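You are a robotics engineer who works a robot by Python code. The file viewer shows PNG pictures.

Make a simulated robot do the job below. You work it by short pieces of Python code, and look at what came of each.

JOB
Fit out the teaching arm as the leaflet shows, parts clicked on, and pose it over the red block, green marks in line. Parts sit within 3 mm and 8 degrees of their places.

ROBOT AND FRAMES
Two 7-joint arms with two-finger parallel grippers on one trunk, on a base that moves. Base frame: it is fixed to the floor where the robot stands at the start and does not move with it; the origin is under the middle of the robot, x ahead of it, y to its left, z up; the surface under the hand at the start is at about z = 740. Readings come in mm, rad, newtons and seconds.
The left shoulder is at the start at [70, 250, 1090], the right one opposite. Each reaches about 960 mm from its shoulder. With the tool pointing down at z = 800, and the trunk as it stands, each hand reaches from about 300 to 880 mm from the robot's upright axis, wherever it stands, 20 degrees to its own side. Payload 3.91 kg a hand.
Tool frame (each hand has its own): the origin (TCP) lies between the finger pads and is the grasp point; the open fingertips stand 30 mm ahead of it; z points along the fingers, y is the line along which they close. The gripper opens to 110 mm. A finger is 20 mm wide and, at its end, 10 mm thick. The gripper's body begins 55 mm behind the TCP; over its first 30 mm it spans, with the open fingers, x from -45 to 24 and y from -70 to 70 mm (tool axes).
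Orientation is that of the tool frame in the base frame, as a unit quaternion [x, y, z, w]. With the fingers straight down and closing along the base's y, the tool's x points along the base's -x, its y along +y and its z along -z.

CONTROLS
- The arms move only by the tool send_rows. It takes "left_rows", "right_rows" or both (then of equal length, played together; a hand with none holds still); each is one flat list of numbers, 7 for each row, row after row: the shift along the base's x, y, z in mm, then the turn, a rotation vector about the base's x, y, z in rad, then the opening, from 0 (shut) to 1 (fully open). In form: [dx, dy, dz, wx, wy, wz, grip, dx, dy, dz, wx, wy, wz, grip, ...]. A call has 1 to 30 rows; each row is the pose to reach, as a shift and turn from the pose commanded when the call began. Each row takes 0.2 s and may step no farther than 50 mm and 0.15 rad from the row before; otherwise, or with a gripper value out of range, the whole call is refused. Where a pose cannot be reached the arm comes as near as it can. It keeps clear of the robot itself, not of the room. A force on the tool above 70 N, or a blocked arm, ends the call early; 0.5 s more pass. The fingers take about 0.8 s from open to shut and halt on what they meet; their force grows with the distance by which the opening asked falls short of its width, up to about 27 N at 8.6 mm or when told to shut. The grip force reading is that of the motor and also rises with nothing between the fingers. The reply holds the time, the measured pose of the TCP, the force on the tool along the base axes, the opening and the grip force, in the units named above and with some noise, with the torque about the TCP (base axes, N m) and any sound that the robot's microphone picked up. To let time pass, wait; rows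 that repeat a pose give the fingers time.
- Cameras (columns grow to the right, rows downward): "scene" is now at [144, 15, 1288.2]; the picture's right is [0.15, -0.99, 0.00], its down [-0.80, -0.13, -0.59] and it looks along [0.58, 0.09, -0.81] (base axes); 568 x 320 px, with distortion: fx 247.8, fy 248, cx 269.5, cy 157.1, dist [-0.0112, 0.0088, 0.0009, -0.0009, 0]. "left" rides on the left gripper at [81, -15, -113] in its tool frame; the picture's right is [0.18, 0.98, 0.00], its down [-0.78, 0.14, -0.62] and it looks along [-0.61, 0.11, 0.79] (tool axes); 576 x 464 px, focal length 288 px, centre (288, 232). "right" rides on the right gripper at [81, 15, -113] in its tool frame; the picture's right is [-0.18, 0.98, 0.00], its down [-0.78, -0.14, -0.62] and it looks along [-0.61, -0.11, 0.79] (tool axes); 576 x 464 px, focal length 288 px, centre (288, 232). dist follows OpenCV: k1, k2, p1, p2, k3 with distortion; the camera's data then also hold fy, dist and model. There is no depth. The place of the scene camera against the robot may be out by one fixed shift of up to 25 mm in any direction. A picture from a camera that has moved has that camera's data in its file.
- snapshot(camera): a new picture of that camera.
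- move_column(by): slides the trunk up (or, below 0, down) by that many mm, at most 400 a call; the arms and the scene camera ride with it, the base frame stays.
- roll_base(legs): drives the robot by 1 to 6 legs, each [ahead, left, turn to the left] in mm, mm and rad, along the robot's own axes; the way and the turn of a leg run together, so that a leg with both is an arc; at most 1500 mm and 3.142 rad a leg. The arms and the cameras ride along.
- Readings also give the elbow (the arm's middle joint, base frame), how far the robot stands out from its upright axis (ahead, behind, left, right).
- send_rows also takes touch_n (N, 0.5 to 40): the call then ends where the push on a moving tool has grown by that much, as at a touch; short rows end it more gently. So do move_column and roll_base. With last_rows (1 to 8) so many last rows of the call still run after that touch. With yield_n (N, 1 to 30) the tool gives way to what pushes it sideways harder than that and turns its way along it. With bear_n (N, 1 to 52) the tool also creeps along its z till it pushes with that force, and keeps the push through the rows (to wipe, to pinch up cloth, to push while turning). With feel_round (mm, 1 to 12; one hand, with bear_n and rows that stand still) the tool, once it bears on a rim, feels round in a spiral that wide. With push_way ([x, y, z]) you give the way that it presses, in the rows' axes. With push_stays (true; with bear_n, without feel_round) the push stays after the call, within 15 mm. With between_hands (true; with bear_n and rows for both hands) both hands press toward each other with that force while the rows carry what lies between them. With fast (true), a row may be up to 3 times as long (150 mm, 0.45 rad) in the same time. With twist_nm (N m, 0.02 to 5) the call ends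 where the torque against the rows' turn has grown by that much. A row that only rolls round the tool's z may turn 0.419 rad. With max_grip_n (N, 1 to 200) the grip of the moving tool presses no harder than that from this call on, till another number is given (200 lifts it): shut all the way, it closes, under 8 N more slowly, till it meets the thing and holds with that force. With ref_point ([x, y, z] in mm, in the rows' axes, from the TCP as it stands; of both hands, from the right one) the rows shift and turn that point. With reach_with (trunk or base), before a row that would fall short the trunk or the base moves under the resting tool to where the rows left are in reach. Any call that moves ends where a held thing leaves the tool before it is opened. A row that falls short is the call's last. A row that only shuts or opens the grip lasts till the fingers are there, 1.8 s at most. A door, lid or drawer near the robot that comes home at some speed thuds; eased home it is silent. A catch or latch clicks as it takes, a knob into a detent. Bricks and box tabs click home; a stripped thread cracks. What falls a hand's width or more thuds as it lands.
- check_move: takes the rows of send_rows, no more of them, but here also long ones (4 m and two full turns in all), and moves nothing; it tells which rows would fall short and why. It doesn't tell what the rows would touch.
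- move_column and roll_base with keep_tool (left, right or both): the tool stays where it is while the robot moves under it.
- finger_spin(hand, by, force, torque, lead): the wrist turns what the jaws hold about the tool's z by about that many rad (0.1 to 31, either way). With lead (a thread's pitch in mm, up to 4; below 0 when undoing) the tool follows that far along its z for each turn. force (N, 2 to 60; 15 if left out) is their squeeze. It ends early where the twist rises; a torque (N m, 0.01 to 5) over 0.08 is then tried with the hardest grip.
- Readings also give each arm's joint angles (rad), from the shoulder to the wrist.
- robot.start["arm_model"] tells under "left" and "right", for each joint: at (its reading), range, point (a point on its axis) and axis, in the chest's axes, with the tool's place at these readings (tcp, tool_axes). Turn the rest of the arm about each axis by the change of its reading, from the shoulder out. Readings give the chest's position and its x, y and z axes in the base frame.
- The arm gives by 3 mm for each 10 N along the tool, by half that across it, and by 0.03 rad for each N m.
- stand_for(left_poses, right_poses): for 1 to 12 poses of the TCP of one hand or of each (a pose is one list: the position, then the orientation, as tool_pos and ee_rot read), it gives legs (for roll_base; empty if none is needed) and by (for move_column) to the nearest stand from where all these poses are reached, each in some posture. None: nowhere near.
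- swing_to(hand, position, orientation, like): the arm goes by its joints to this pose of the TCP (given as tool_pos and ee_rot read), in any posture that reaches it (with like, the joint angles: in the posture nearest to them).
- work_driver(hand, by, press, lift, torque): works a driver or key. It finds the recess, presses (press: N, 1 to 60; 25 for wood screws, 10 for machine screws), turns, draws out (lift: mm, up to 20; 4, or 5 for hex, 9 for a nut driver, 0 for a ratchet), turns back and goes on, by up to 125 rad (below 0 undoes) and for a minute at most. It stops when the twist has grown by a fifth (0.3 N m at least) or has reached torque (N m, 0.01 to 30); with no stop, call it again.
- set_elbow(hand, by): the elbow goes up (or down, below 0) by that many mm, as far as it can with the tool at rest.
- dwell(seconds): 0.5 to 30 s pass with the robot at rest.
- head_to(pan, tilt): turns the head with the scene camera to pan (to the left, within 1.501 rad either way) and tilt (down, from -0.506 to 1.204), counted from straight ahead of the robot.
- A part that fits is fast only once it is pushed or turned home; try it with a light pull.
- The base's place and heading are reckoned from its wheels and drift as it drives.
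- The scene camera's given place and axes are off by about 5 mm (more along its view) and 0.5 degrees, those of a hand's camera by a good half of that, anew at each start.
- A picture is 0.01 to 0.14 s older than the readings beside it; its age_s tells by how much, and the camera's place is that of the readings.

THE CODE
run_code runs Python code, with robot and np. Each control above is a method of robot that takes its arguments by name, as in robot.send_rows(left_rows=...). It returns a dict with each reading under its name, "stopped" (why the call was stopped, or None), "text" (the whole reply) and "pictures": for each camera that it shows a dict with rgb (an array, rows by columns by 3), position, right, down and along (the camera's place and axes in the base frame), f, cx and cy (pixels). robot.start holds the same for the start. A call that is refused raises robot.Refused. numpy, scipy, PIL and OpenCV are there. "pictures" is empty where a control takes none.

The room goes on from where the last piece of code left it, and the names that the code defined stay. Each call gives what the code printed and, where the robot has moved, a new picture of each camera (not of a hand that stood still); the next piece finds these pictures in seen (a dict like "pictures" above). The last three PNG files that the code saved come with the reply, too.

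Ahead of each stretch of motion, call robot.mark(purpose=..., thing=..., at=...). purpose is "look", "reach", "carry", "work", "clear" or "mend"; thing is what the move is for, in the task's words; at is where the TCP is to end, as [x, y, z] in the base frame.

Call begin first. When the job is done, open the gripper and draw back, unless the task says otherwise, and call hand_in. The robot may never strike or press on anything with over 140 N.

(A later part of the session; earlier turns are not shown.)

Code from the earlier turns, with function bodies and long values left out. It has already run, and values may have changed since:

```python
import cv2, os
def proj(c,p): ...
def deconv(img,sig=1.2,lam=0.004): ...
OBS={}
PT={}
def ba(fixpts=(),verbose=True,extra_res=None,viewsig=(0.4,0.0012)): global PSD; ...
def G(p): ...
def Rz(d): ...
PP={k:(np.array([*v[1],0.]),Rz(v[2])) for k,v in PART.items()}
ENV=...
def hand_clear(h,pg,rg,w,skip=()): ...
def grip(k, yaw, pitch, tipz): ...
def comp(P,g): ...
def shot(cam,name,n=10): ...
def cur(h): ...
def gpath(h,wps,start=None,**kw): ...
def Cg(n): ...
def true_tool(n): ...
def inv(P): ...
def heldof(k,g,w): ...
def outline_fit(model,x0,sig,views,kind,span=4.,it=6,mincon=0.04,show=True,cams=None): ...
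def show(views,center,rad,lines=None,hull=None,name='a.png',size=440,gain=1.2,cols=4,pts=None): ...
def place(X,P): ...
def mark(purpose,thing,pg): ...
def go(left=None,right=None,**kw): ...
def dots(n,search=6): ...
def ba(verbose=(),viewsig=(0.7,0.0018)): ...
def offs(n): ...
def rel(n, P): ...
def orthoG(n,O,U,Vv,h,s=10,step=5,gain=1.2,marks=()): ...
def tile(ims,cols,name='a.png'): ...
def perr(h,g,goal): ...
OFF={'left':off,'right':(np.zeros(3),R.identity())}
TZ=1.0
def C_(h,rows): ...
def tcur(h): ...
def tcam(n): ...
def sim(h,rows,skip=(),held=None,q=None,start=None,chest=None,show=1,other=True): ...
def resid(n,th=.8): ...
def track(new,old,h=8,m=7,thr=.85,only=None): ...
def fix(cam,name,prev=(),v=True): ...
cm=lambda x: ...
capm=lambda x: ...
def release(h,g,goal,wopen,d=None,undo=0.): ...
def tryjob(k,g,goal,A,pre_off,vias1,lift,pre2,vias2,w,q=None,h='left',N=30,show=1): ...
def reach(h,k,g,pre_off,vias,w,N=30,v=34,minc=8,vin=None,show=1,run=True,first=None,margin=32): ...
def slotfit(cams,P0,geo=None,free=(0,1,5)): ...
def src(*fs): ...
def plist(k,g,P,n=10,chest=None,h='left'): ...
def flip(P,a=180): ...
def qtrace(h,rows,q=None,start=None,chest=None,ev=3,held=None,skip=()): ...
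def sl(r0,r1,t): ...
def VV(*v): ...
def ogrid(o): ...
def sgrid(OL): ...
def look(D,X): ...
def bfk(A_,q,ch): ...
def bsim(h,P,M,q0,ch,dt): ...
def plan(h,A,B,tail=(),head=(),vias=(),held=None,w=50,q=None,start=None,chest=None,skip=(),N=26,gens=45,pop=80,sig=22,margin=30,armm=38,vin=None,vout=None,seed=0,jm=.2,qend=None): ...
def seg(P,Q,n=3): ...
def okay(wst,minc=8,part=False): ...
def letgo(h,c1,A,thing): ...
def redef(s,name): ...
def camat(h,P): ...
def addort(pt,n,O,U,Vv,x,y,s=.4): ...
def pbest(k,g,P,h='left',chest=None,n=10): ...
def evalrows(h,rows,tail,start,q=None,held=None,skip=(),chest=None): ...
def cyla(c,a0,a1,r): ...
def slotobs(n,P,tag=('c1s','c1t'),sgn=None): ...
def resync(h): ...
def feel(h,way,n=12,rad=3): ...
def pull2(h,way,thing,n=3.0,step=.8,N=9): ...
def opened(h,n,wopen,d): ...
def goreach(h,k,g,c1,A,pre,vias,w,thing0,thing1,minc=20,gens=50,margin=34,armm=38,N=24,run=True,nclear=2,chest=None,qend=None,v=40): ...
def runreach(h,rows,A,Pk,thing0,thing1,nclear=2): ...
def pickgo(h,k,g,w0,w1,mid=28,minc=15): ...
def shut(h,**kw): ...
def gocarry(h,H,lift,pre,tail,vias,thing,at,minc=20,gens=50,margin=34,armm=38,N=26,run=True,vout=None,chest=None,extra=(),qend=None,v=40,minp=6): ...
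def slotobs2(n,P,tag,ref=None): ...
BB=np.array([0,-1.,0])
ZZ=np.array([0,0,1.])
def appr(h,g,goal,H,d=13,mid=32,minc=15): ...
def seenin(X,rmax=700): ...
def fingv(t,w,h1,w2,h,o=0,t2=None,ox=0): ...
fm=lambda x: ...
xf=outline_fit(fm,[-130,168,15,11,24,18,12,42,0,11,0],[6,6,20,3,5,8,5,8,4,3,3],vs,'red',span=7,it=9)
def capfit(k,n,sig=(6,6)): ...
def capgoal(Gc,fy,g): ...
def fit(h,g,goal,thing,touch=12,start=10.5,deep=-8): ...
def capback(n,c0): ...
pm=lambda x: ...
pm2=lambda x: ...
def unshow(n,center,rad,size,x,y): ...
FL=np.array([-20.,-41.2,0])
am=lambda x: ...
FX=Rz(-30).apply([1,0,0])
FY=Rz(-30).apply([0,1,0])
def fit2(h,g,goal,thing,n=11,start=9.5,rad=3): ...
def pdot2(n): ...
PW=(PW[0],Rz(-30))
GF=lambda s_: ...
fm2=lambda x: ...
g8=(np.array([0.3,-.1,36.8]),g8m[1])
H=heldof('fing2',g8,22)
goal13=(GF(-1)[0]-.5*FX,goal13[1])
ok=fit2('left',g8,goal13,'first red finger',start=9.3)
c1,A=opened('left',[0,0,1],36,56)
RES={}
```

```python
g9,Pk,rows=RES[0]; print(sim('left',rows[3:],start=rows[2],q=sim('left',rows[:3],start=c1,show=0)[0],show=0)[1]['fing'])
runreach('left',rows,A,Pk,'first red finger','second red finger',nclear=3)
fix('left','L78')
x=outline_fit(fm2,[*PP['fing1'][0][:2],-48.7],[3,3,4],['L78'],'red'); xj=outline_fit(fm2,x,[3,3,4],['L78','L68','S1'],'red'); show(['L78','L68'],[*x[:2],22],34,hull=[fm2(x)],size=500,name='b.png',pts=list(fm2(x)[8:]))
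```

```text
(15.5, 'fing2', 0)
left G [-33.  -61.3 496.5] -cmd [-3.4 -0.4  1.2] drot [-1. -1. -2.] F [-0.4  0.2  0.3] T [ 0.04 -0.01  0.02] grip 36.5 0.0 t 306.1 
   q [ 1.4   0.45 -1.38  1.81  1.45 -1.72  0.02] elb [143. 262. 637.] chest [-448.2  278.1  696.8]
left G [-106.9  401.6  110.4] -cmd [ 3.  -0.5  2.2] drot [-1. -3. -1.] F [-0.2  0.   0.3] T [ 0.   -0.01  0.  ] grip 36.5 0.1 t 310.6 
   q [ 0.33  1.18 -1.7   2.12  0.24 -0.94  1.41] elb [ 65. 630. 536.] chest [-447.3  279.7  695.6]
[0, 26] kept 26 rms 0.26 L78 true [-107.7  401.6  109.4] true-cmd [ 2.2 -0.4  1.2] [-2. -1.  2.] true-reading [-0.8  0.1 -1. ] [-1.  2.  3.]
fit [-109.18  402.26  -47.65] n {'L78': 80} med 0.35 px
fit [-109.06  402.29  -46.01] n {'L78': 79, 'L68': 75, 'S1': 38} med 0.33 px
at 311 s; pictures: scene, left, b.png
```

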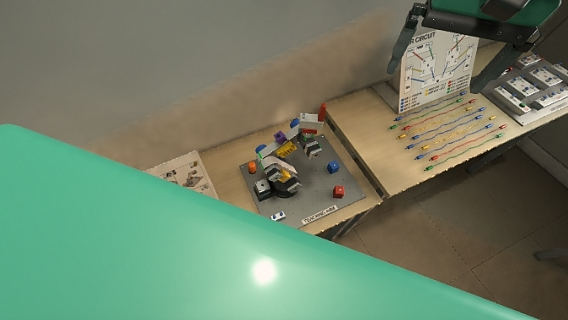

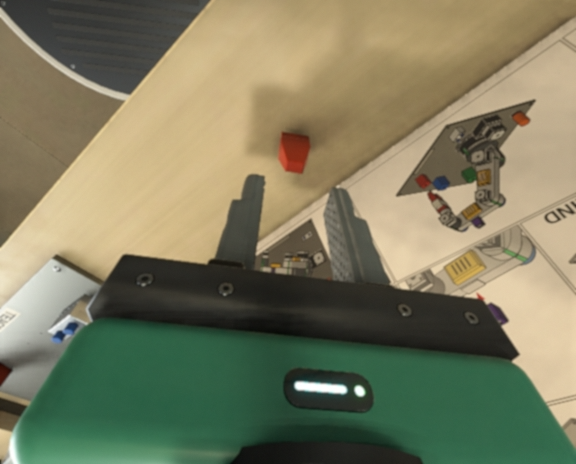

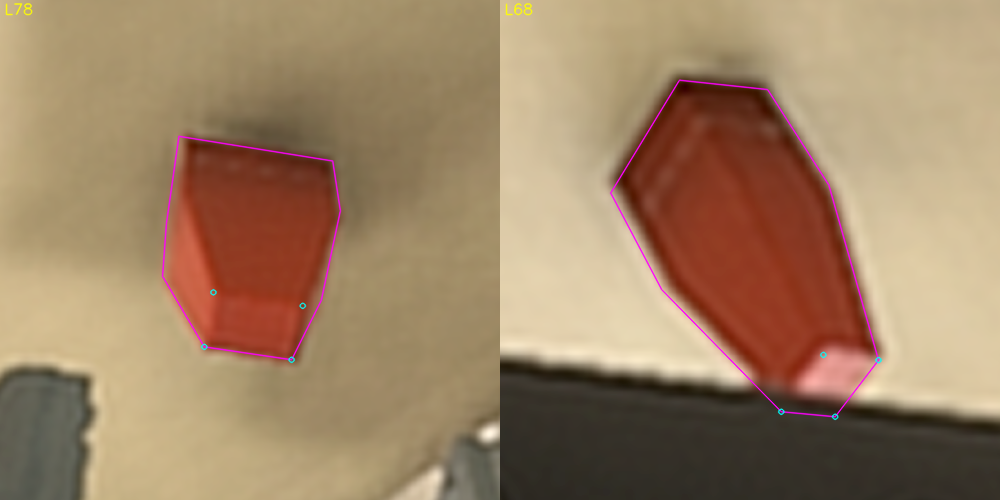

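```python
PP['fing1']=(np.array([*x[:2],TZ]),Rz(-48))
if pickgo('left','fing1',g9,35,33,mid=36):
    shut('left'); fix('left','L79',prev=('L78',))
    x2=outline_fit(fm2,[*x[:2],-48],[3,3,.5],['L79'],'red',span=3); P=(np.array([*x2[:2],TZ]),Rz(x2[2])); g9m=rel('L79',P); print(g9m[0].round(1),np.degrees((g9m[1]*g9[1].inv()).as_rotvec()).round(1))
    show(['L79'],[*x2[:2],22],30,hull=[fm2(x2)],size=500,name='a.png',pts=list(fm2(x2)[8:]),gain=1.4)
```

```text
5 rows body 28.9 leaflet @4 | fing 5.5 table @4 | arm 103.6 leaflet @4 | own 174  @1 | joint 0.41 4 @0 | ik -0.1  @1 
   q [ 0.29  1.05 -1.71  1.89  0.23 -0.84  1.43] elbow [ 55. 606. 488.]
left G [-111.4  401.1   36. ] -cmd [-0.1 -1.6  0.7] drot [-1. -3.  4.] F [-0.8 -0.7  0.7] T [-0.01 -0.    0.03] grip 33.2 0.0 t 312.1 
   q [ 0.29  1.04 -1.72  1.89  0.22 -0.85  1.44] elb [ 56. 605. 485.] chest [-448.3  279.3  697.5]
left G [-111.3  401.3   36.2] -cmd [ 0.1 -1.3  0.9] drot [ 2. -2.  4.] F [ 0.6 -0.6  0.1] T [ 0.01 -0.03  0.03] grip 21.4 26.7 t 312.6 
   q [ 0.29  1.04 -1.72  1.89  0.22 -0.85  1.44] elb [ 56. 605. 485.] chest [-448.3  279.4  697.5]
[0, 5, 0] kept 4 rms 0.26 L79 true [-111.   399.6   35.9] true-cmd [ 0.4 -3.   0.5] [-2. -1.  4.] true-reading [ 0.3 -1.7 -0.3] [-4.  1.  0.]
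fit [-109.45  399.25  -46.34] n {'L79': 94} med 0.62 px
[-1.3 -0.9 34.9] [ 0.   0.  -1.5]
at 313 s; pictures: scene, left, a.png
```

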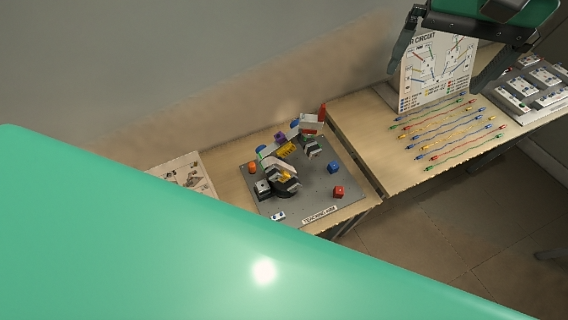

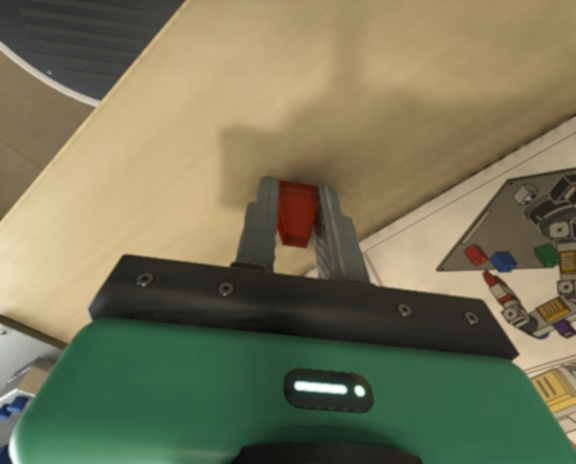

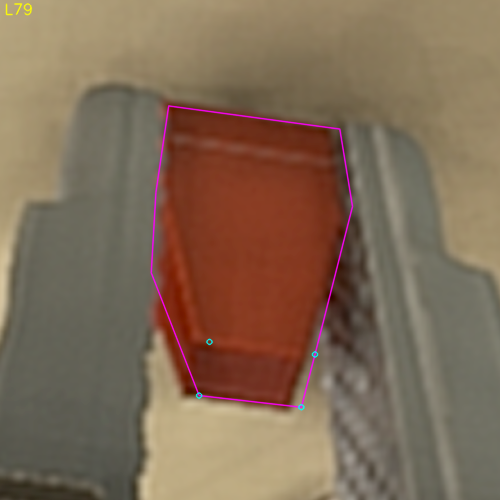

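```python
FV=fingv(*xf[3:7],xf[7],0,xf[9],0)
def inhand(n,g,z0):
    mk=lambda x:inv((np.array([x[0],0,x[1]]),g[1]))
    x=outline_fit(lambda x:place(FV,mk(x)),[0,z0],[3,.7],None,'red',span=3,cams={n:tcam(n)}); return (np.array([x[0],0,x[1]]),g[1])
gA=inhand('L74',(0,grip('fing2',180,0,5)[1]),36.8); gB=inhand('L79',g9,34.9)
show([tcam('L79')],inv(gB)[0]+[0,0,-22],30,hull=[place(FV,inv(gB))],size=500,name='b.png',pts=list(place(FV,inv(gB))[8:]),gain=1.4)
g9=gB; goal14=(GF(1)[0]+[0,0,.8],Rz(-120)); Pf=comp(goal14,g9); print(Pf[1].apply([1,0,0]).round(2)); H=heldof('fing1',g9,22); c0=tcur('left')
pre=(Pf[0]+[0,0,36]+FY*6,Pf[1]); print(proj(camat('left',pre),goal14[0]+[0,0,7]),hand_clear('left',*Pf,36,('fing1',)))
rows,ok=gocarry('left',H,[0,0,45],pre,seg(pre,Pf),VV(((-90,200,330),sl(c0[1],pre[1],.5)),((-30,40,480),sl(c0[1],pre[1],.9))),'second red finger',Pf[0],margin=38,armm=42,gens=60,minc=22)
if ok:
    shot('left','L80'); print(dots('L80'),track('L80','L72'),pdot2('L80')); ba(('L80',)); OFF['left']=offs('L80')
    tile([orthoG(n,PW[0]+[0,0,36.2]+FY*s_,FX,FY,16,s=18,marks=[(9,2.6),(12,5.6)]) for n,s_ in(('L80',21.2),('L77',21.2))],2)
```

```text
fit [ 1.17 38.09] n {'L74': 100} med 0.50 px
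fit [-1.21 34.62] n {'L79': 99} med 0.39 px
[0.5  0.87 0.  ]
[292.43  178.792] ((44.9, 'fing2'), (8.8, 'white'))
  plan: len 14756 hand 0 arm 120 joint 0 dq 917 min hand 26 arm 40 own 185 joint 0.25 [ 1.32  0.56 -1.45  1.87  1.36 -1.62 -0.02]
18 rows body 35.1 leaflet @0 | fing 14.7 table @0 | arm 61.3 wall @14 | own 171  @2 | joint 0.2 4 @8 | ik -0.1  @0 | part 10.1 table @0 
   q [ 1.36  0.58 -1.41  1.9   1.42 -1.67 -0.01] elbow [157. 313. 631.]
4 rows body 44.9 fing2 @3 | fing 4.5 studs @3 | arm 66.3 wall @0 | own 235  @2 | joint 0.35 6 @0 | ik -0.1  @1 | part -3.0 studs @3 
   q [ 1.33  0.56 -1.46  1.87  1.37 -1.61 -0.02] elbow [153. 310. 616.]
[[-111.0, 400.0, 56.0], [-104.0, 372.0, 122.0], [-90.0, 318.0, 173.0], [-75.0, 264.0, 225.0], [-61.0, 210.0, 276.0], [-47.0, 156.0, 327.0], [-33.0, 102.0, 380.0], [-19.0, 48.0, 431.0], [-7.0, -6.0, 468.0]]
left G [ -4.  -16.8 470. ] -cmd [ 1.7 -1.7 -2.1] drot [-9. -2.  6.] F [-0.9  0.2  0.5] T [0.01 0.04 0.01] grip 21.4 27.0 t 316.7 
   q [ 1.38  0.59 -1.42  1.92  1.42 -1.66 -0.  ] elb [160. 317. 630.] chest [-447.9  277.1  694.1]
(15, array([-0.2, -0.1])) 2 (np.float64(293.9), np.float64(63.8))
L80 17 rms 0.36 [ 0.4 -0.3  1.3] [0.3 0.  0.2] sd [0.5 0.5 0.6]
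L80 true [ -4.  -16.2 470.8] true-cmd [ 1.7 -1.1 -1.2] [-8. -3.  6.] true-reading [0.  0.6 0.9] [ 1. -1. -0.]
at 317 s; pictures: scene, left, b.png, a.png
```

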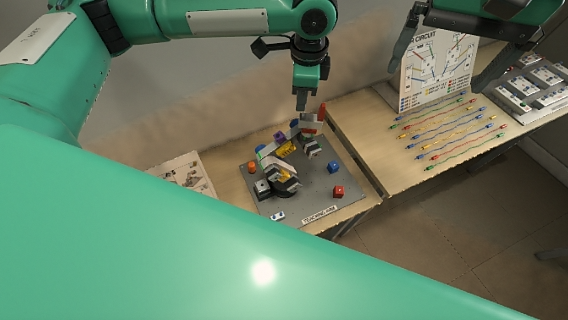

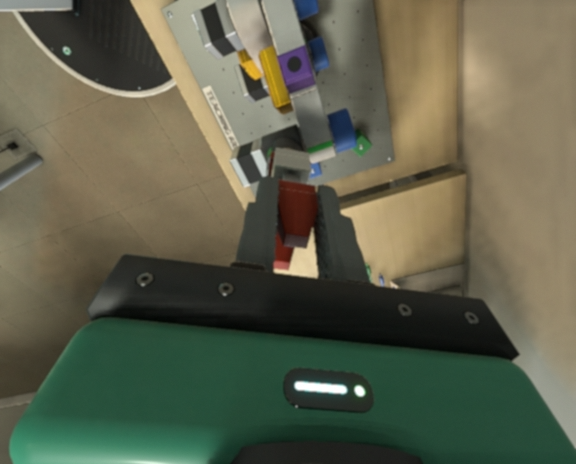

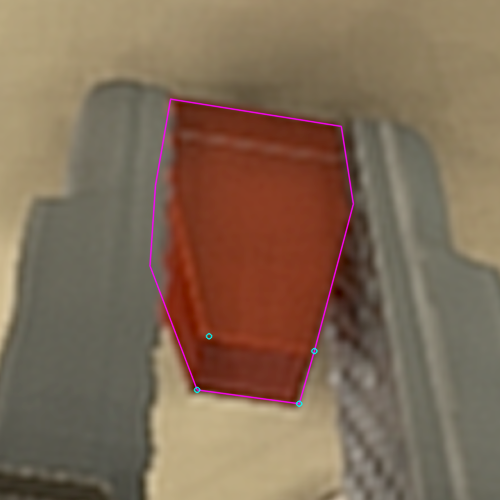

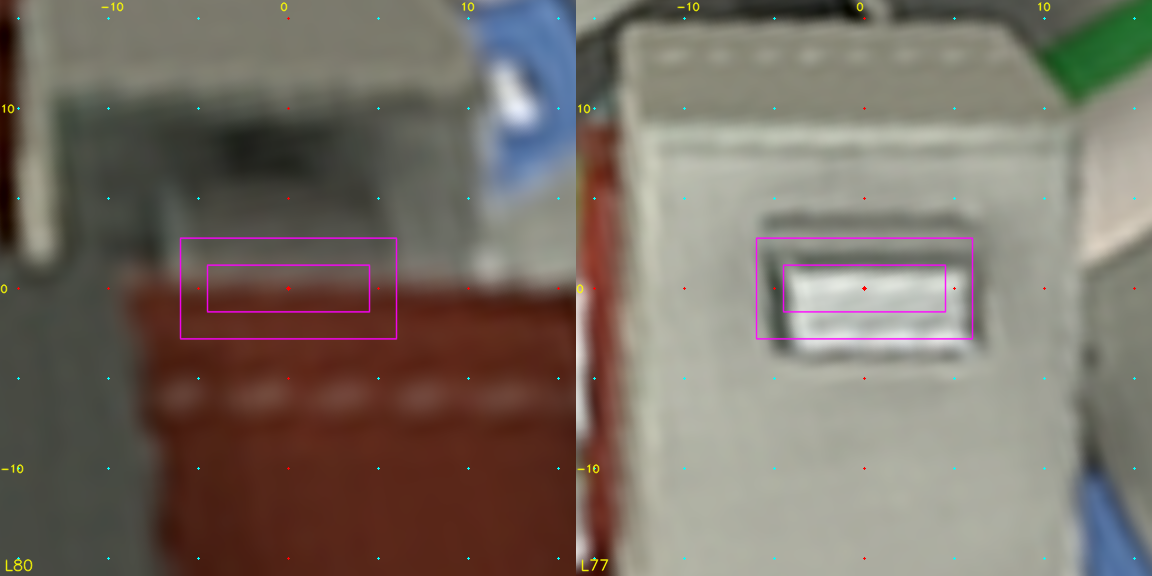

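```python
goal14=(GF(1)[0]-.2*FX-.2*FY+[0,0,.2],goal14[1])
if appr('left',g9,goal14,H,d=12.5,minc=20):
    shot('left','L81'); print(dots('L81'),track('L81','L80'),pdot2('L81')); ba(('L81',)); OFF['left']=offs('L81'); perr('left',g9,goal14)
    tile([orthoG(n,PW[0]+[0,0,27.3]+FY*25,FX,FY,18,s=16,marks=[(26,8)]) for n in('L81','L72','L77')],3)
```

```text
2 rows body 56.8 fing2 @1 | fing 11.5 studs @1 | arm 65.0 wall @0 | own 236  @1 | joint 0.36 6 @0 | ik -0.0  @0 | part 6.0 studs @1 
   q [ 1.35  0.57 -1.45  1.89  1.4  -1.63 -0.01] elbow [156. 308. 621.]
left G [ -8.1 -24.1 449. ] -cmd [ 2.3 -1.8 -0.7] drot [-2.  2.  7.] F [-0.9  0.2 -0.3] T [-0.03 -0.    0.03] grip 21.4 27.5 t 318.2 
   q [ 1.35  0.56 -1.44  1.89  1.4  -1.64 -0.01] elb [154. 311. 621.] chest [-447.9  277.   694.1]
(13, array([ 0.4, -0.4])) 4 (np.float64(298.5), np.float64(58.5))
L81 17 rms 0.55 [-0.8  0.1 -0.3] [-1.2  0.1  0.5] sd [0.4 0.5 0.6]
L81 true [ -7.9 -22.9 449.1] true-cmd [ 2.5 -0.6 -0.5] [0. 2. 6.] true-reading [0.2 1.2 0.2] [ 2.  0. -1.]
   part vs seat (seat axes): [-0.9  0.1 13.2] rot [-0.5  0.2  0. ]
at 318 s; pictures: scene, left, a.png
```

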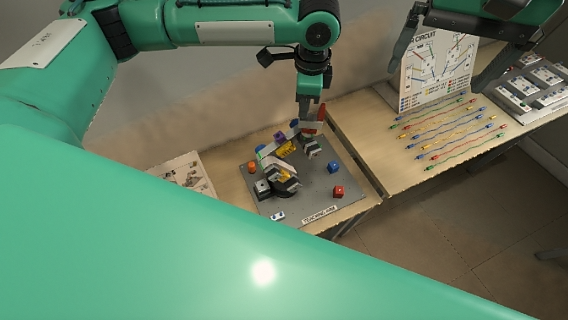

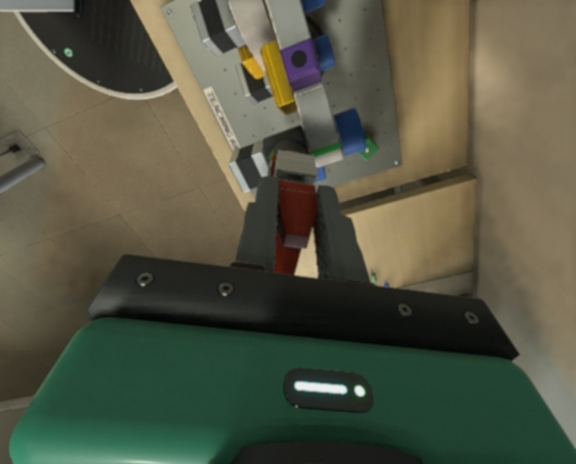

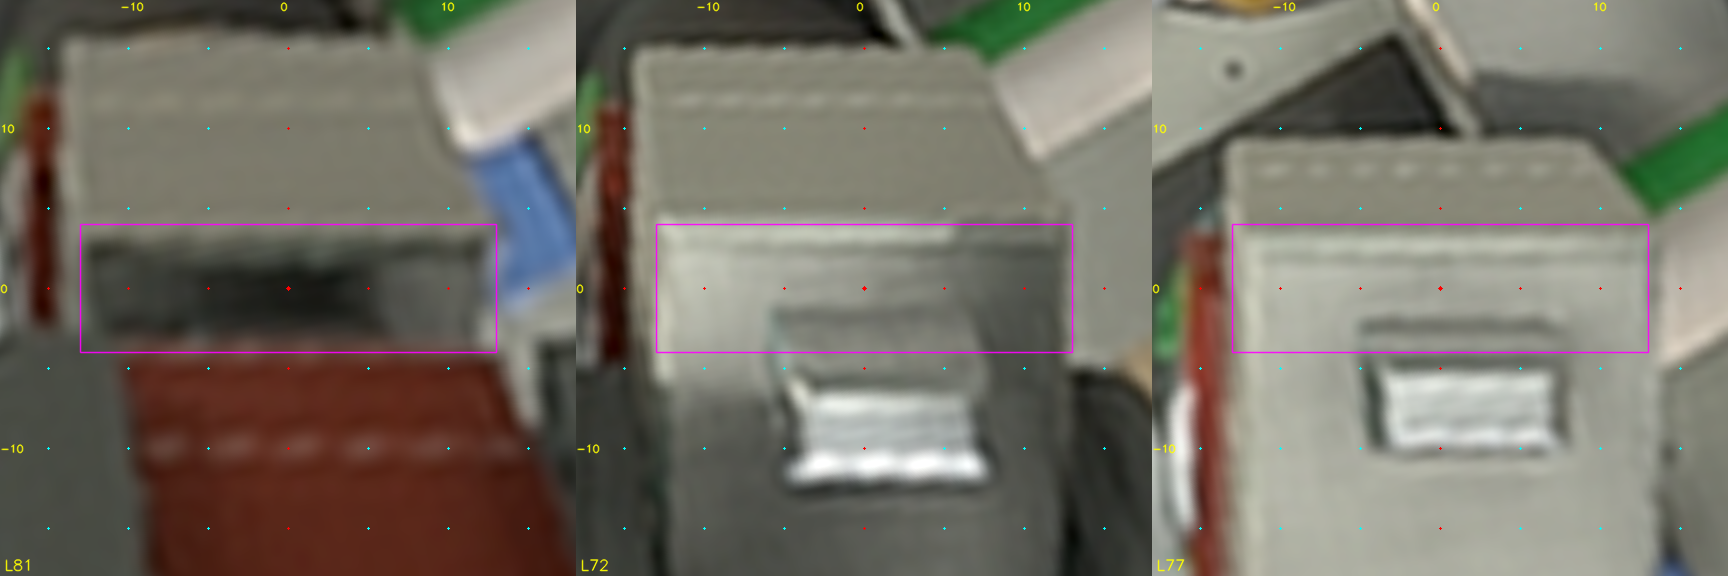

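```python
ok=fit2('left',g9,goal14,'second red finger',start=9.3)
shot('left','L82'); print(dots('L82'),pdot2('L82')); ba(('L82',)); OFF['left']=offs('L82'); print(comp(inv(goal14),comp(true_tool('L82'),inv(g9)))[0].round(1))
if ok: pull2('left',[0,0,1],'second red finger',step=.5,N=5)
```

```text
left G [ -9.3 -24.5 445.1] -cmd [ 1.8 -1.8 -0.7] drot [-3. -0.  5.] F [ 0.7  0.4 -0.3] T [ 0.03 -0.01 -0.03] grip 21.4 27.0 t 318.8 
   q [ 1.34  0.56 -1.44  1.9   1.38 -1.63 -0.  ] elb [154. 308. 622.] chest [-447.9  277.1  694.1]
  >> the left tool went since the first touch: [1.2, -0.2, -6.8]
  >> heard: snap
  >> stopped in row 2 (left hand): it sank and bears again, or is held from two sides; the commanded pose is now the measured one
left G [ -7.1 -23.9 436.4] -cmd [0. 0. 0.] drot [0. 0. 0.] F [-0.4  0.8  0.5] T [ 0.02 -0.02  0.  ] grip 21.4 27.1 t 322.1 
   q [ 1.33  0.56 -1.45  1.88  1.38 -1.63 -0.01] elb [152. 315. 613.] chest [-447.7  277.1  693.9]
(15, array([-0.3, -0.1])) (np.float64(298.9), np.float64(61.1))
L82 16 rms 0.18 [-0.3 -0.   0.5] [-0.1  1.   0.2] sd [0.4 0.5 0.6]
L82 true [ -8.1 -23.3 436.6] true-cmd [-1.   0.6  0.2] [3. 0. 0.] true-reading [-1.   0.6  0.2] [3. 0. 0.]
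[-0.7  0.1  0.6]
left G [ -7.1 -23.9 436.4] -cmd [-0.   0.  -2.5] drot [-0. -0. -0.] F [-0.4  0.6 -3.1] T [ 0.04 -0.06 -0.04] grip 21.4 27.1 t 323.3 
   q [ 1.33  0.56 -1.45  1.88  1.38 -1.63 -0.01] elb [152. 315. 613.] chest [-447.7  277.1  694.1]
   moved along the stud 0.0 NOT STOPPED
at 323 s; pictures: scene, left
```

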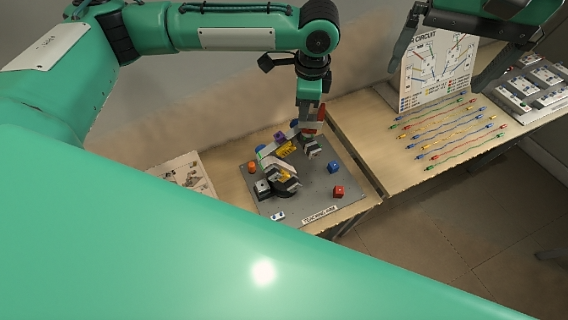

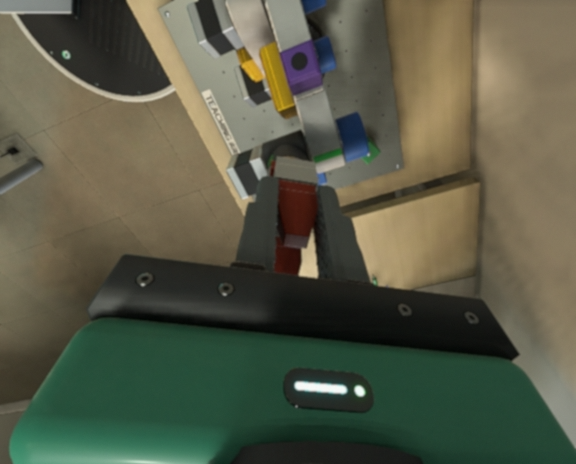

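```python
PP['fing1']=(goal14[0]+[0,0,.5],goal14[1]); ENV['studs']=[]; ENV.pop('studs')
EL=np.array([0,71.9,238.7]); WR=np.array([0,-41.2,303.5]); SH=np.array([0,1.35,116.8])
def unroll(n,c0,r,a0,a1,t0,t1,s=8,axis='a'):
    c=Cg(n); img=deconv(c['flt'],1.0,.003) if c['cam']=='left' else c['rgb']
    T,A_=np.meshgrid(np.radians(np.arange(t0,t1,1/4)),np.arange(a0,a1,1/s))
    X=np.stack([A_,c0[1]+r*np.sin(T),c0[2]+r*np.cos(T)],-1) if axis=='a' else np.stack([c0[0]+r*np.cos(T),c0[1]+r*np.sin(T),A_[::-1]],-1)
    q=proj(c,X.reshape(-1,3)).reshape(*T.shape,2).astype(np.float32); im=cv2.remap(img,q[...,0],q[...,1],cv2.INTER_CUBIC)
    nr=X-(np.array([0,c0[1],c0[2]]) if axis=='a' else np.array([c0[0],c0[1],0])); nr[...,0 if axis=='a' else 2]=0; vis=((c['position']-X)*nr).sum(-1)>0; im[~vis]//=3
    im=np.ascontiguousarray(im)
    for t in range(-(-t0//10)*10,t1,10): x=int((t-t0)*4); cv2.line(im,(x,0),(x,8),(255,255,0),1); cv2.putText(im,str(t),(x-10,20),0,.35,(255,255,0),1,cv2.LINE_AA)
    cv2.putText(im,n,(4,im.shape[0]-6),0,.5,(255,255,0),1,cv2.LINE_AA); return im
tile([unroll(n,SH,30,0,35,10,100,6) for n in('L50','L55','L51','L52')]+[unroll(n,SH,24,-33,2,75,165,6) for n in('L35','L36','L37','L18')],4,'a.png')
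tile([unroll(n,EL,22,-4,31,-15,75,6) for n in('L61','L62','L55','L3')]+[unroll(n,EL,24,-33,2,30,120,6) for n in('L35','L36','L3','L31')],4,'b.png')
tile([unroll(n,WR,20,-4,31,-45,45,6) for n in('L65','L67','L80','R3')]+[unroll(n,WR,20,-40,-5,100,190,6) for n in('L40','L42','L24','L30')],4,'c.png')
```

```text
at 323 s; pictures: a.png, b.png, c.png
```

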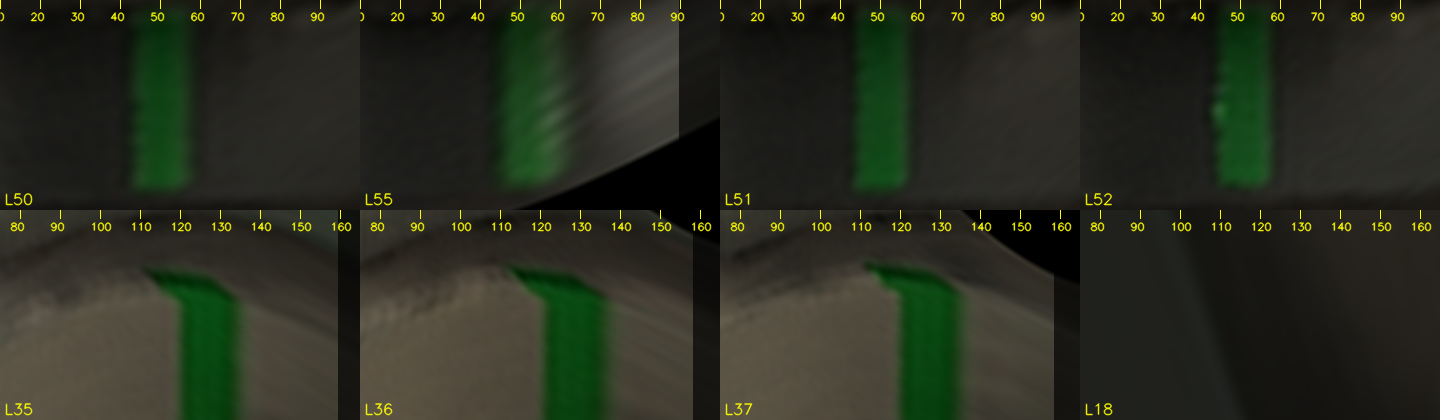

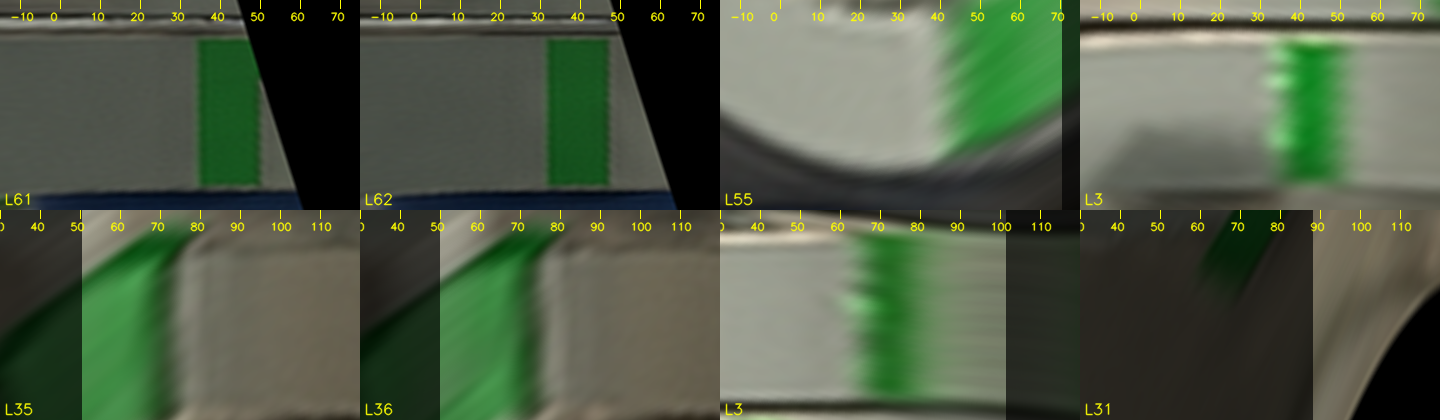

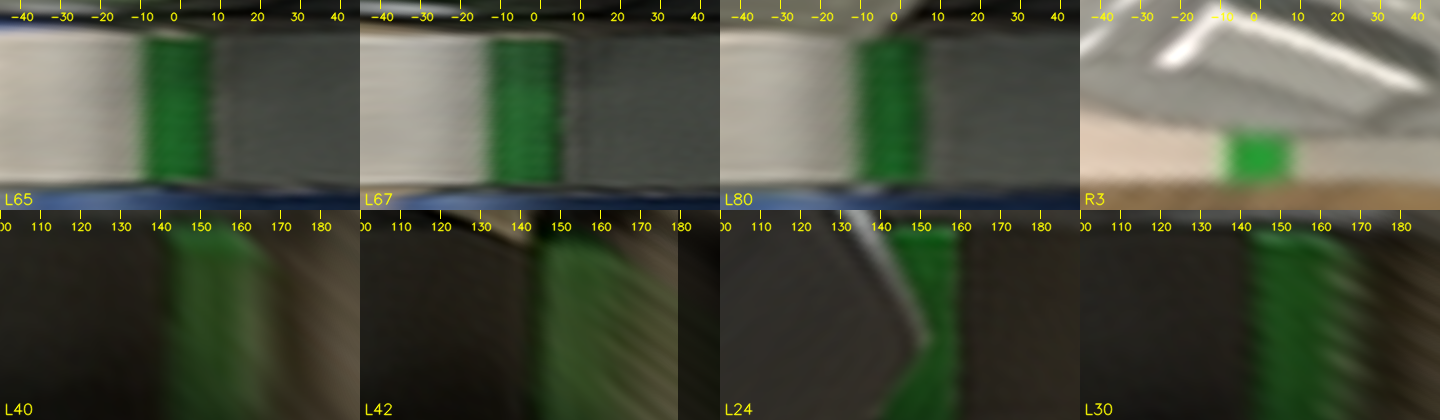

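```python
def polar(n,c0,a,h=36,s=6,rs=(),ts=()):
    im=orthoG(n,[a,c0[1],c0[2]],BB,ZZ,h,s=s,marks=[(r,) for r in rs],gain=1.4)
    for t in ts: cv2.line(im,(int((h-np.sin(np.radians(t))*15)*s*16),int((h-np.cos(np.radians(t))*15)*s*16)),(int((h-np.sin(np.radians(t))*h)*s*16),int((h-np.cos(np.radians(t))*h)*s*16)),(255,255,0),1,cv2.LINE_AA,4)
    return im
print(seenin([-28,26,108],330))
tile([polar(n,SH,-28,rs=(24,28),ts=(110,)) for n in('L18','L19','L20','L21','L35','L37')],3,'a.png')
tile([polar(n,EL,-28,rs=(24,),ts=(72,)) for n in('L30','L31','L32','L35','L37','L3')],3,'b.png')
```

```text
[('L18', 219), ('L19', 200), ('L20', 190), ('L21', 232), ('L24', 178), ('L25', 165), ('L26', 165), ('L35', 146), ('L36', 140), ('L37', 137), ('L45', 291), ('L46', 251), ('L47', 238), ('L51', 273), ('L52', 261), ('L55', 328), ('L56', 247)]
at 323 s; pictures: a.png, b.png
```

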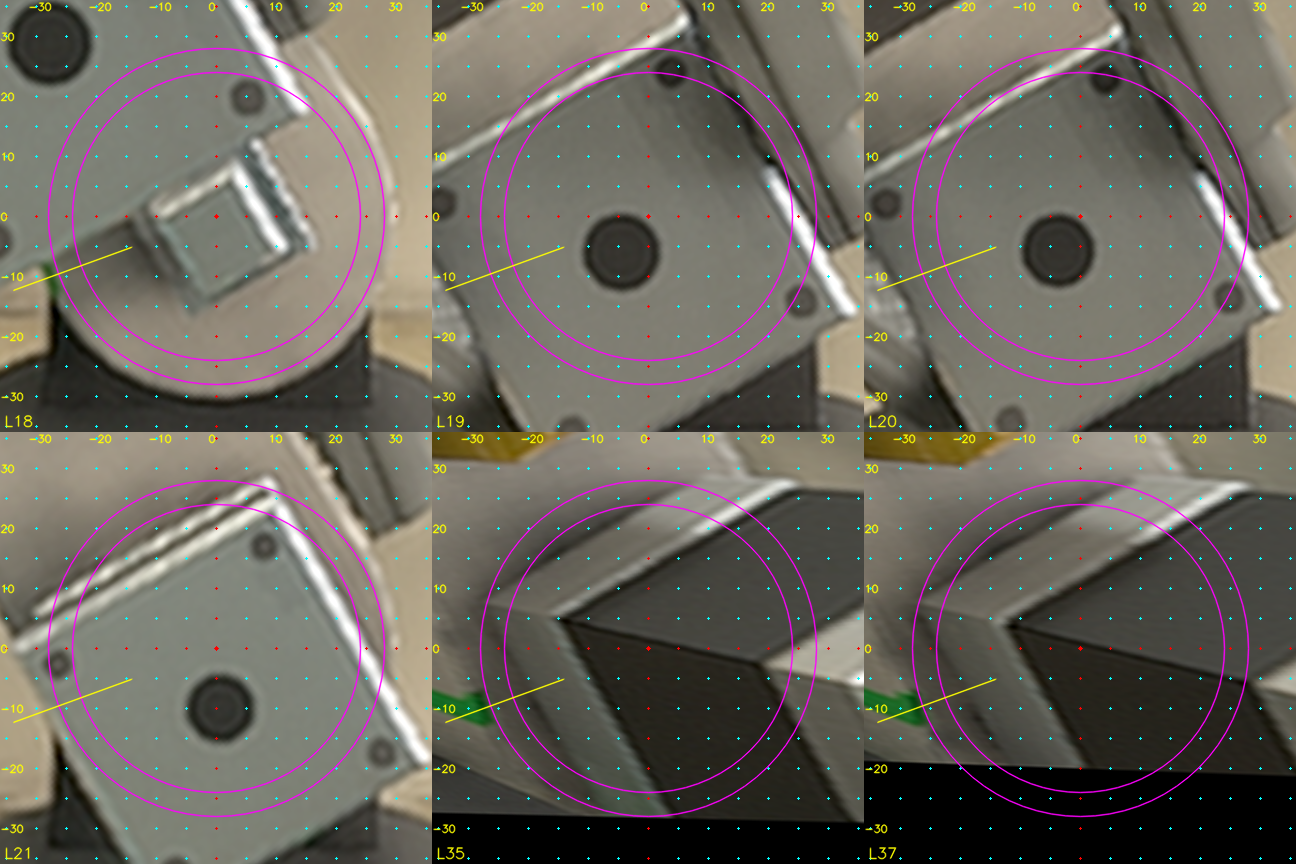

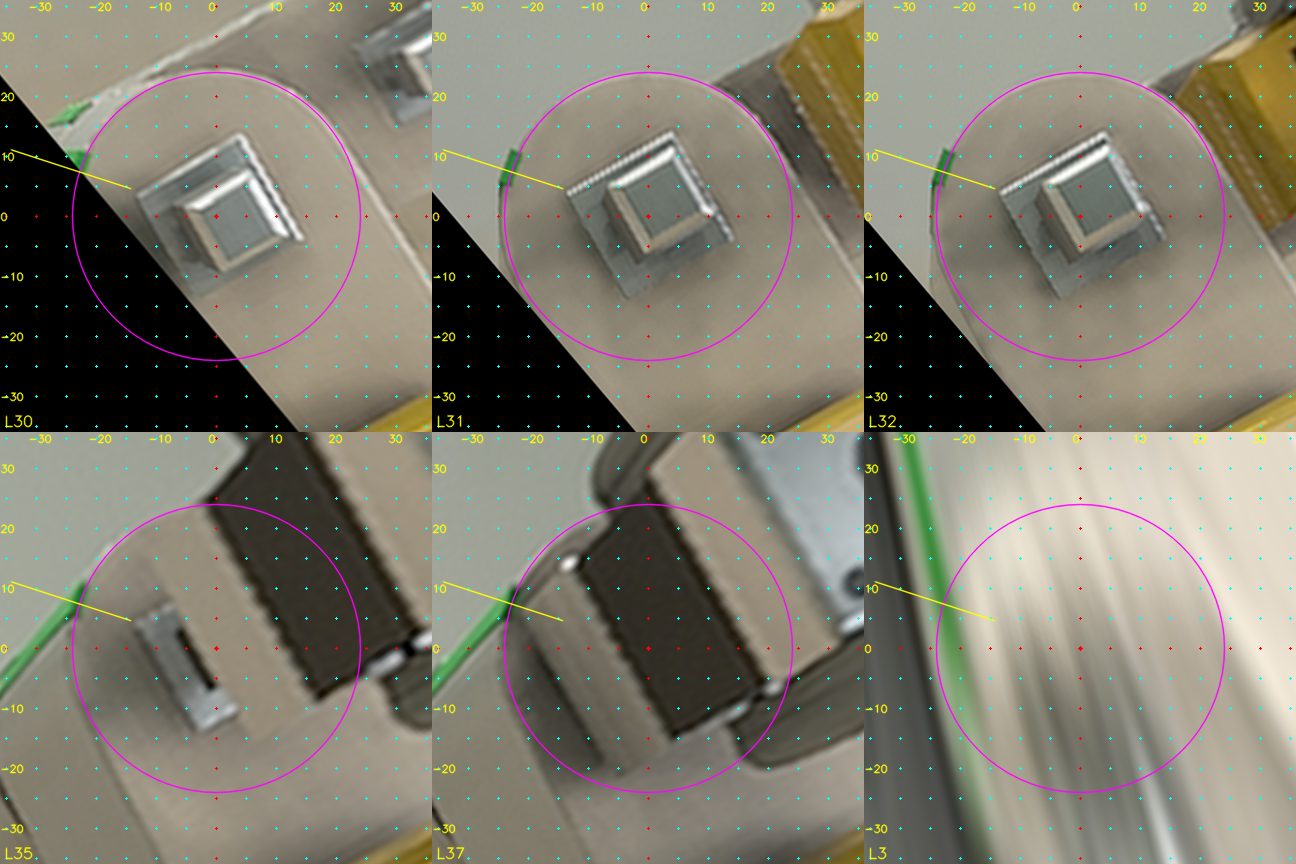

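```python
tile([unroll(n,FL,18,322,356,100,210,6,axis='z') for n in('L40','L42','L24','L26','L3','R3')],3,'a.png')
B0=np.array([0,1.35,0]); print(seenin([-48,-10,55],420))
tile([unroll(n,B0,50,30,80,160,240,5,axis='z') for n in('L18','L19','L21','L4','L5','R2','R3','L3')],4,'b.png')
for p in PT:
    X=G(PT[p])
    if np.linalg.norm(X-[-118,-163,50])<15: print(p,X.round(1),PSD[p].round(1))
```

```text
[('L10', 273), ('L11', 246), ('L14', 165), ('L15', 141), ('L18', 196), ('L19', 178), ('L20', 168), ('L21', 210), ('L22', 192), ('L45', 333), ('L46', 285), ('L47', 272), ('L50', 384), ('L51', 307), ('L52', 296), ('L55', 367), ('L65', 401), ('L66', 365), ('L67', 361), ('L72', 412), ('L79', 313)]
redscr [-117.8 -162.4   49. ] [0.9 1.3 2. ]
at 323 s; pictures: a.png, b.png
```

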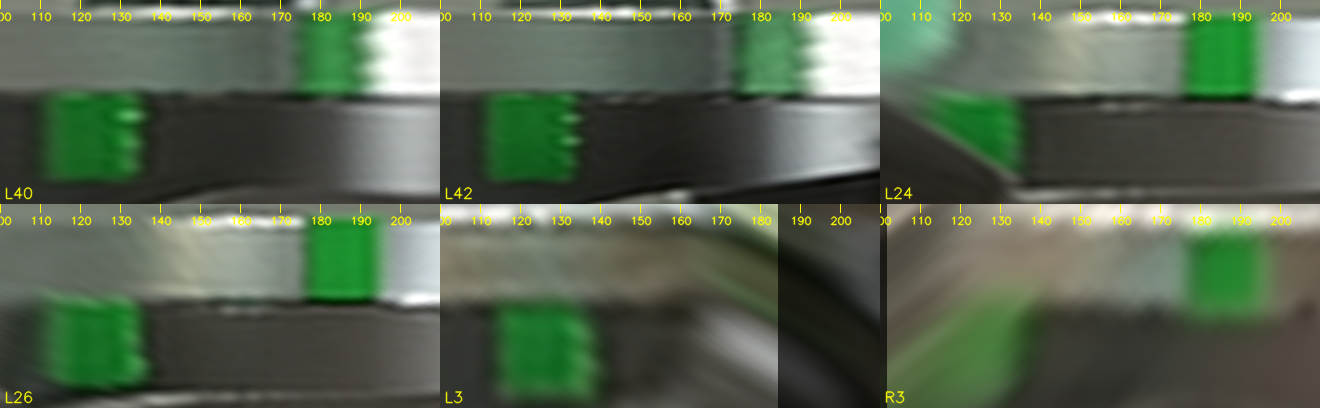

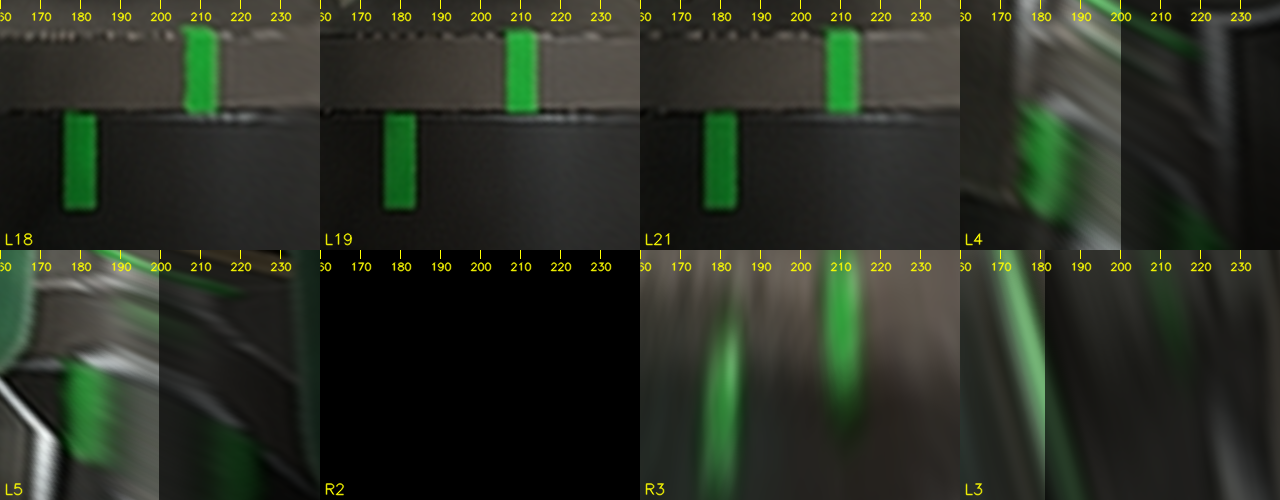

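```python
c=tcur('left'); t=true_tool('L82'); Pr=(np.array([-19.7,-42.5,PW[0][2]+39]),comp(PW,(np.zeros(3),grip('white',-90,0,10)[1]))[1]); print(Pr[1].apply([1,0,0]).round(2),np.degrees((Pr[1]*t[1].inv()).as_rotvec()).round(1))
c1=(t[0],c[1],40/110); rows=[c1]+gpath('left',[(*Pr,40/110)],v=14,start=c1); q,wst=sim('left',rows,start=c)
mark('clear','second red finger',t[0]); go(left=C_('left',rows[:1]))
mark('reach','white gripper body, to turn the roll joint',Pr[0]); go(left=C_('left',rows[1:]))
shot('left','L83'); print(dots('L83'),pdot2('L83')); ba(('L83',)); OFF['left']=offs('L83'); print(comp(inv(PW),true_tool('L83'))[0].round(1))
tile([orthoG(n,PW[0]+[0,0,27.3],FX,FY,40,s=7,marks=[(26,58)]) for n in('L83','L72')],2)
```

```text
[0.5  0.87 0.  ] [-0.7 -0.2  0. ]
5 rows body 19.2 fing2 @4 | fing 6.8 white @2 | arm 61.7 other @4 | own 229  @4 | joint 0.38 6 @0 | ik -0.0  @0 
   q [ 1.3   0.51 -1.48  1.82  1.33 -1.59 -0.01] elbow [145. 289. 600.]
left G [ -6.5 -24.1 436.2] -cmd [ 0.6 -0.2 -0.2] drot [-0. -0. -0.] F [0.3 0.  0. ] T [-0.02  0.   -0.02] grip 40.1 0.1 t 324.1 
   q [ 1.33  0.56 -1.45  1.88  1.38 -1.63 -0.01] elb [152. 315. 613.] chest [-447.8  277.1  694.1]
left G [-19.5 -44.1 409.1] -cmd [-0.8 -1.  -1.6] drot [-5. -3. -3.] F [ 0.3 -0.1  1.2] T [ 0.   -0.01  0.03] grip 40.1 0.1 t 325.2 
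   q [ 1.3   0.51 -1.47  1.84  1.32 -1.59  0.  ] elb [143. 291. 600.] chest [-448.   277.   694.1]
(9, array([-0.9,  0. ])) (np.float64(306.9), np.float64(19.1))
L83 10 rms 0.09 [ 0.5  0.1 -0.7] [-0.5  1.1  1.3] sd [0.3 0.5 0.5]
L83 true [-19.9 -42.8 411. ] true-cmd [-1.2  0.3  0.4] [-4. -3. -0.] true-reading [-0.4  1.3  1.9] [1. 1. 3.]
[-0.2 -0.2 39.1]
at 325 s; pictures: scene, left, a.png
```

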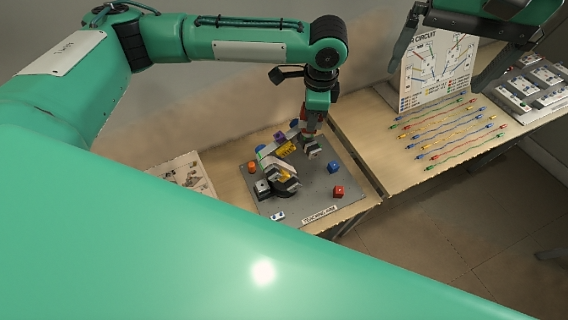

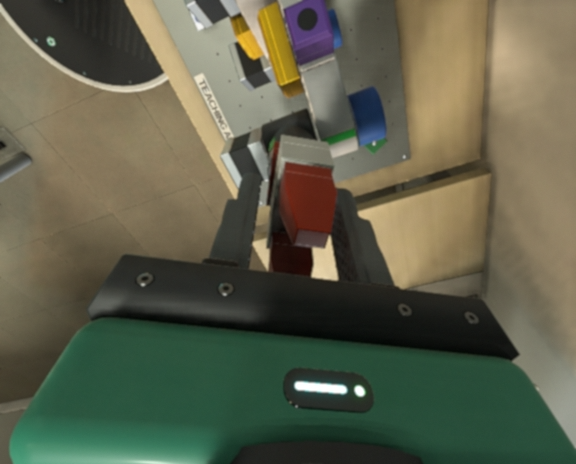

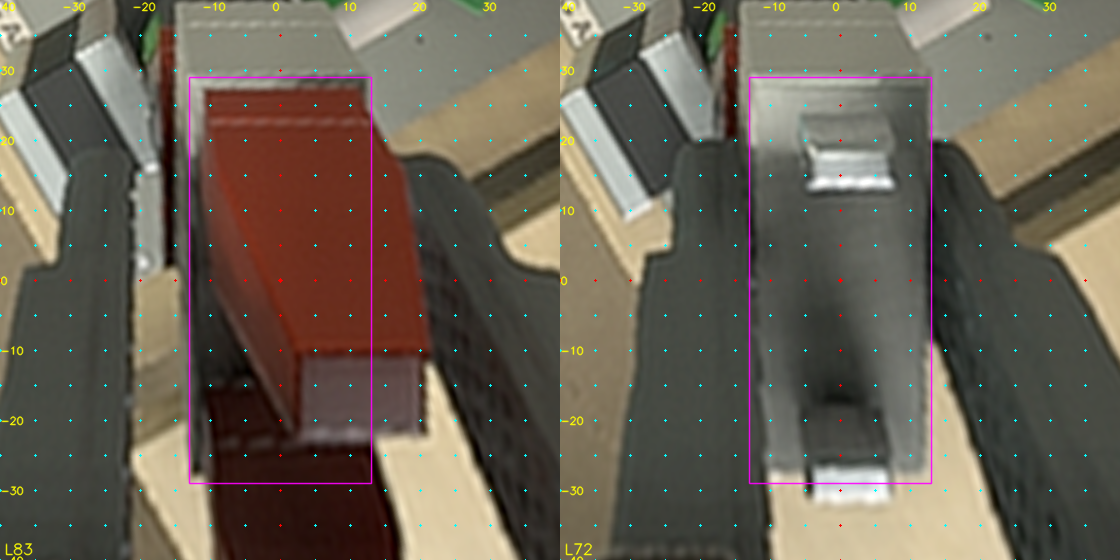

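```python
import inspect
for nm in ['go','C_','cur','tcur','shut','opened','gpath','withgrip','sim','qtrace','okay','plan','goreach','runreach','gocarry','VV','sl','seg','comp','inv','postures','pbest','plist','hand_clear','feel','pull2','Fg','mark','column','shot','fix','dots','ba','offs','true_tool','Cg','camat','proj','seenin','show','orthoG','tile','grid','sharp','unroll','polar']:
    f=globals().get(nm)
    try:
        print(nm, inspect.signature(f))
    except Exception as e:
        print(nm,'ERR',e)
print(cur('left')); print(tcur('left')); print(OFF)
print(ENV.keys() if isinstance(ENV,dict) else type(ENV))
print(type(PP), (PP.keys() if isinstance(PP,dict) else ''))
print(SH,EL,WR)
```

```text
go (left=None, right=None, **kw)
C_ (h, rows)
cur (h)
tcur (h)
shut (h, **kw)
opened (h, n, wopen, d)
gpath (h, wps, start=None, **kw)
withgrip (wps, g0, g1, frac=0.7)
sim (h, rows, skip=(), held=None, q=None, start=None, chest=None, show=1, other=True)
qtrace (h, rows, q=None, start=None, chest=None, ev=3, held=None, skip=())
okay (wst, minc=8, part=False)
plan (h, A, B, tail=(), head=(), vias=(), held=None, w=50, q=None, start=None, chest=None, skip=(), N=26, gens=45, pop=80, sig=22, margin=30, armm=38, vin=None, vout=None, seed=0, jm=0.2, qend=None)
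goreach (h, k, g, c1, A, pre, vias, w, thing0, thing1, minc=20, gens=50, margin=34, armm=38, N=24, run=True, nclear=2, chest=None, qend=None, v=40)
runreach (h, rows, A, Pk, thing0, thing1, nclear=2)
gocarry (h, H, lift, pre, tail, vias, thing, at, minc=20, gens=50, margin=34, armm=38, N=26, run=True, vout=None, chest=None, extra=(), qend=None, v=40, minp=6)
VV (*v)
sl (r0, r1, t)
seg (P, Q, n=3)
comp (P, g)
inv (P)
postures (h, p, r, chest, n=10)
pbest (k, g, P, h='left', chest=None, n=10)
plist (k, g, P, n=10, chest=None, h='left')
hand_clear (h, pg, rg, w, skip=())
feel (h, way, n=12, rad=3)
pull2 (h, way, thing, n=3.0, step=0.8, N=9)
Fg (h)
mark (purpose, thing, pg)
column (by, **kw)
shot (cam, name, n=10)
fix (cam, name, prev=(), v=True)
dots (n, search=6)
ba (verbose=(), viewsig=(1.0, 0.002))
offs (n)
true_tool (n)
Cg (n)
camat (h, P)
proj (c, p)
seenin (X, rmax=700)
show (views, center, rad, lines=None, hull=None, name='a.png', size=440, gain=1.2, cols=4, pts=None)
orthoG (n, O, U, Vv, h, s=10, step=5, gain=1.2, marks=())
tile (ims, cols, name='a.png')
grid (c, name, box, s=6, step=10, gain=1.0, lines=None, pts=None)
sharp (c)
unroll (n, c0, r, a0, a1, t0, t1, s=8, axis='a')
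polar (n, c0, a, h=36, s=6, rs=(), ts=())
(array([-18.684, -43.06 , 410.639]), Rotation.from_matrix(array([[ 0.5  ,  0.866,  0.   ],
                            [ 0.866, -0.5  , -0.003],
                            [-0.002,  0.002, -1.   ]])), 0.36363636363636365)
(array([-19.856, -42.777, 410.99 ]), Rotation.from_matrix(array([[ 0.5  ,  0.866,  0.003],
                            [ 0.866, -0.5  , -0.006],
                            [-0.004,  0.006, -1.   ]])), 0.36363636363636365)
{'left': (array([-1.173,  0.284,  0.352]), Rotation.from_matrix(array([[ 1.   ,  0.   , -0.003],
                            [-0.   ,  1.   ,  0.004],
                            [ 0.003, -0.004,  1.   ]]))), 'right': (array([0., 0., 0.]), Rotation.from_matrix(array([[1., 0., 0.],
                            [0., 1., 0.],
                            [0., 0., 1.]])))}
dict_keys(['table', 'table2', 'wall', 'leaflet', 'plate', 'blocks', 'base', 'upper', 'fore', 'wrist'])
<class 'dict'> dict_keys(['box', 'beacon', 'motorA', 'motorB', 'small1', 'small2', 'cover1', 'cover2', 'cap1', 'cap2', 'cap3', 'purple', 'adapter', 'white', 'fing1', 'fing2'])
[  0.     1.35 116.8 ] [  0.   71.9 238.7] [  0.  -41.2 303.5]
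at 325 s; pictures: none, as the robot has not moved
```

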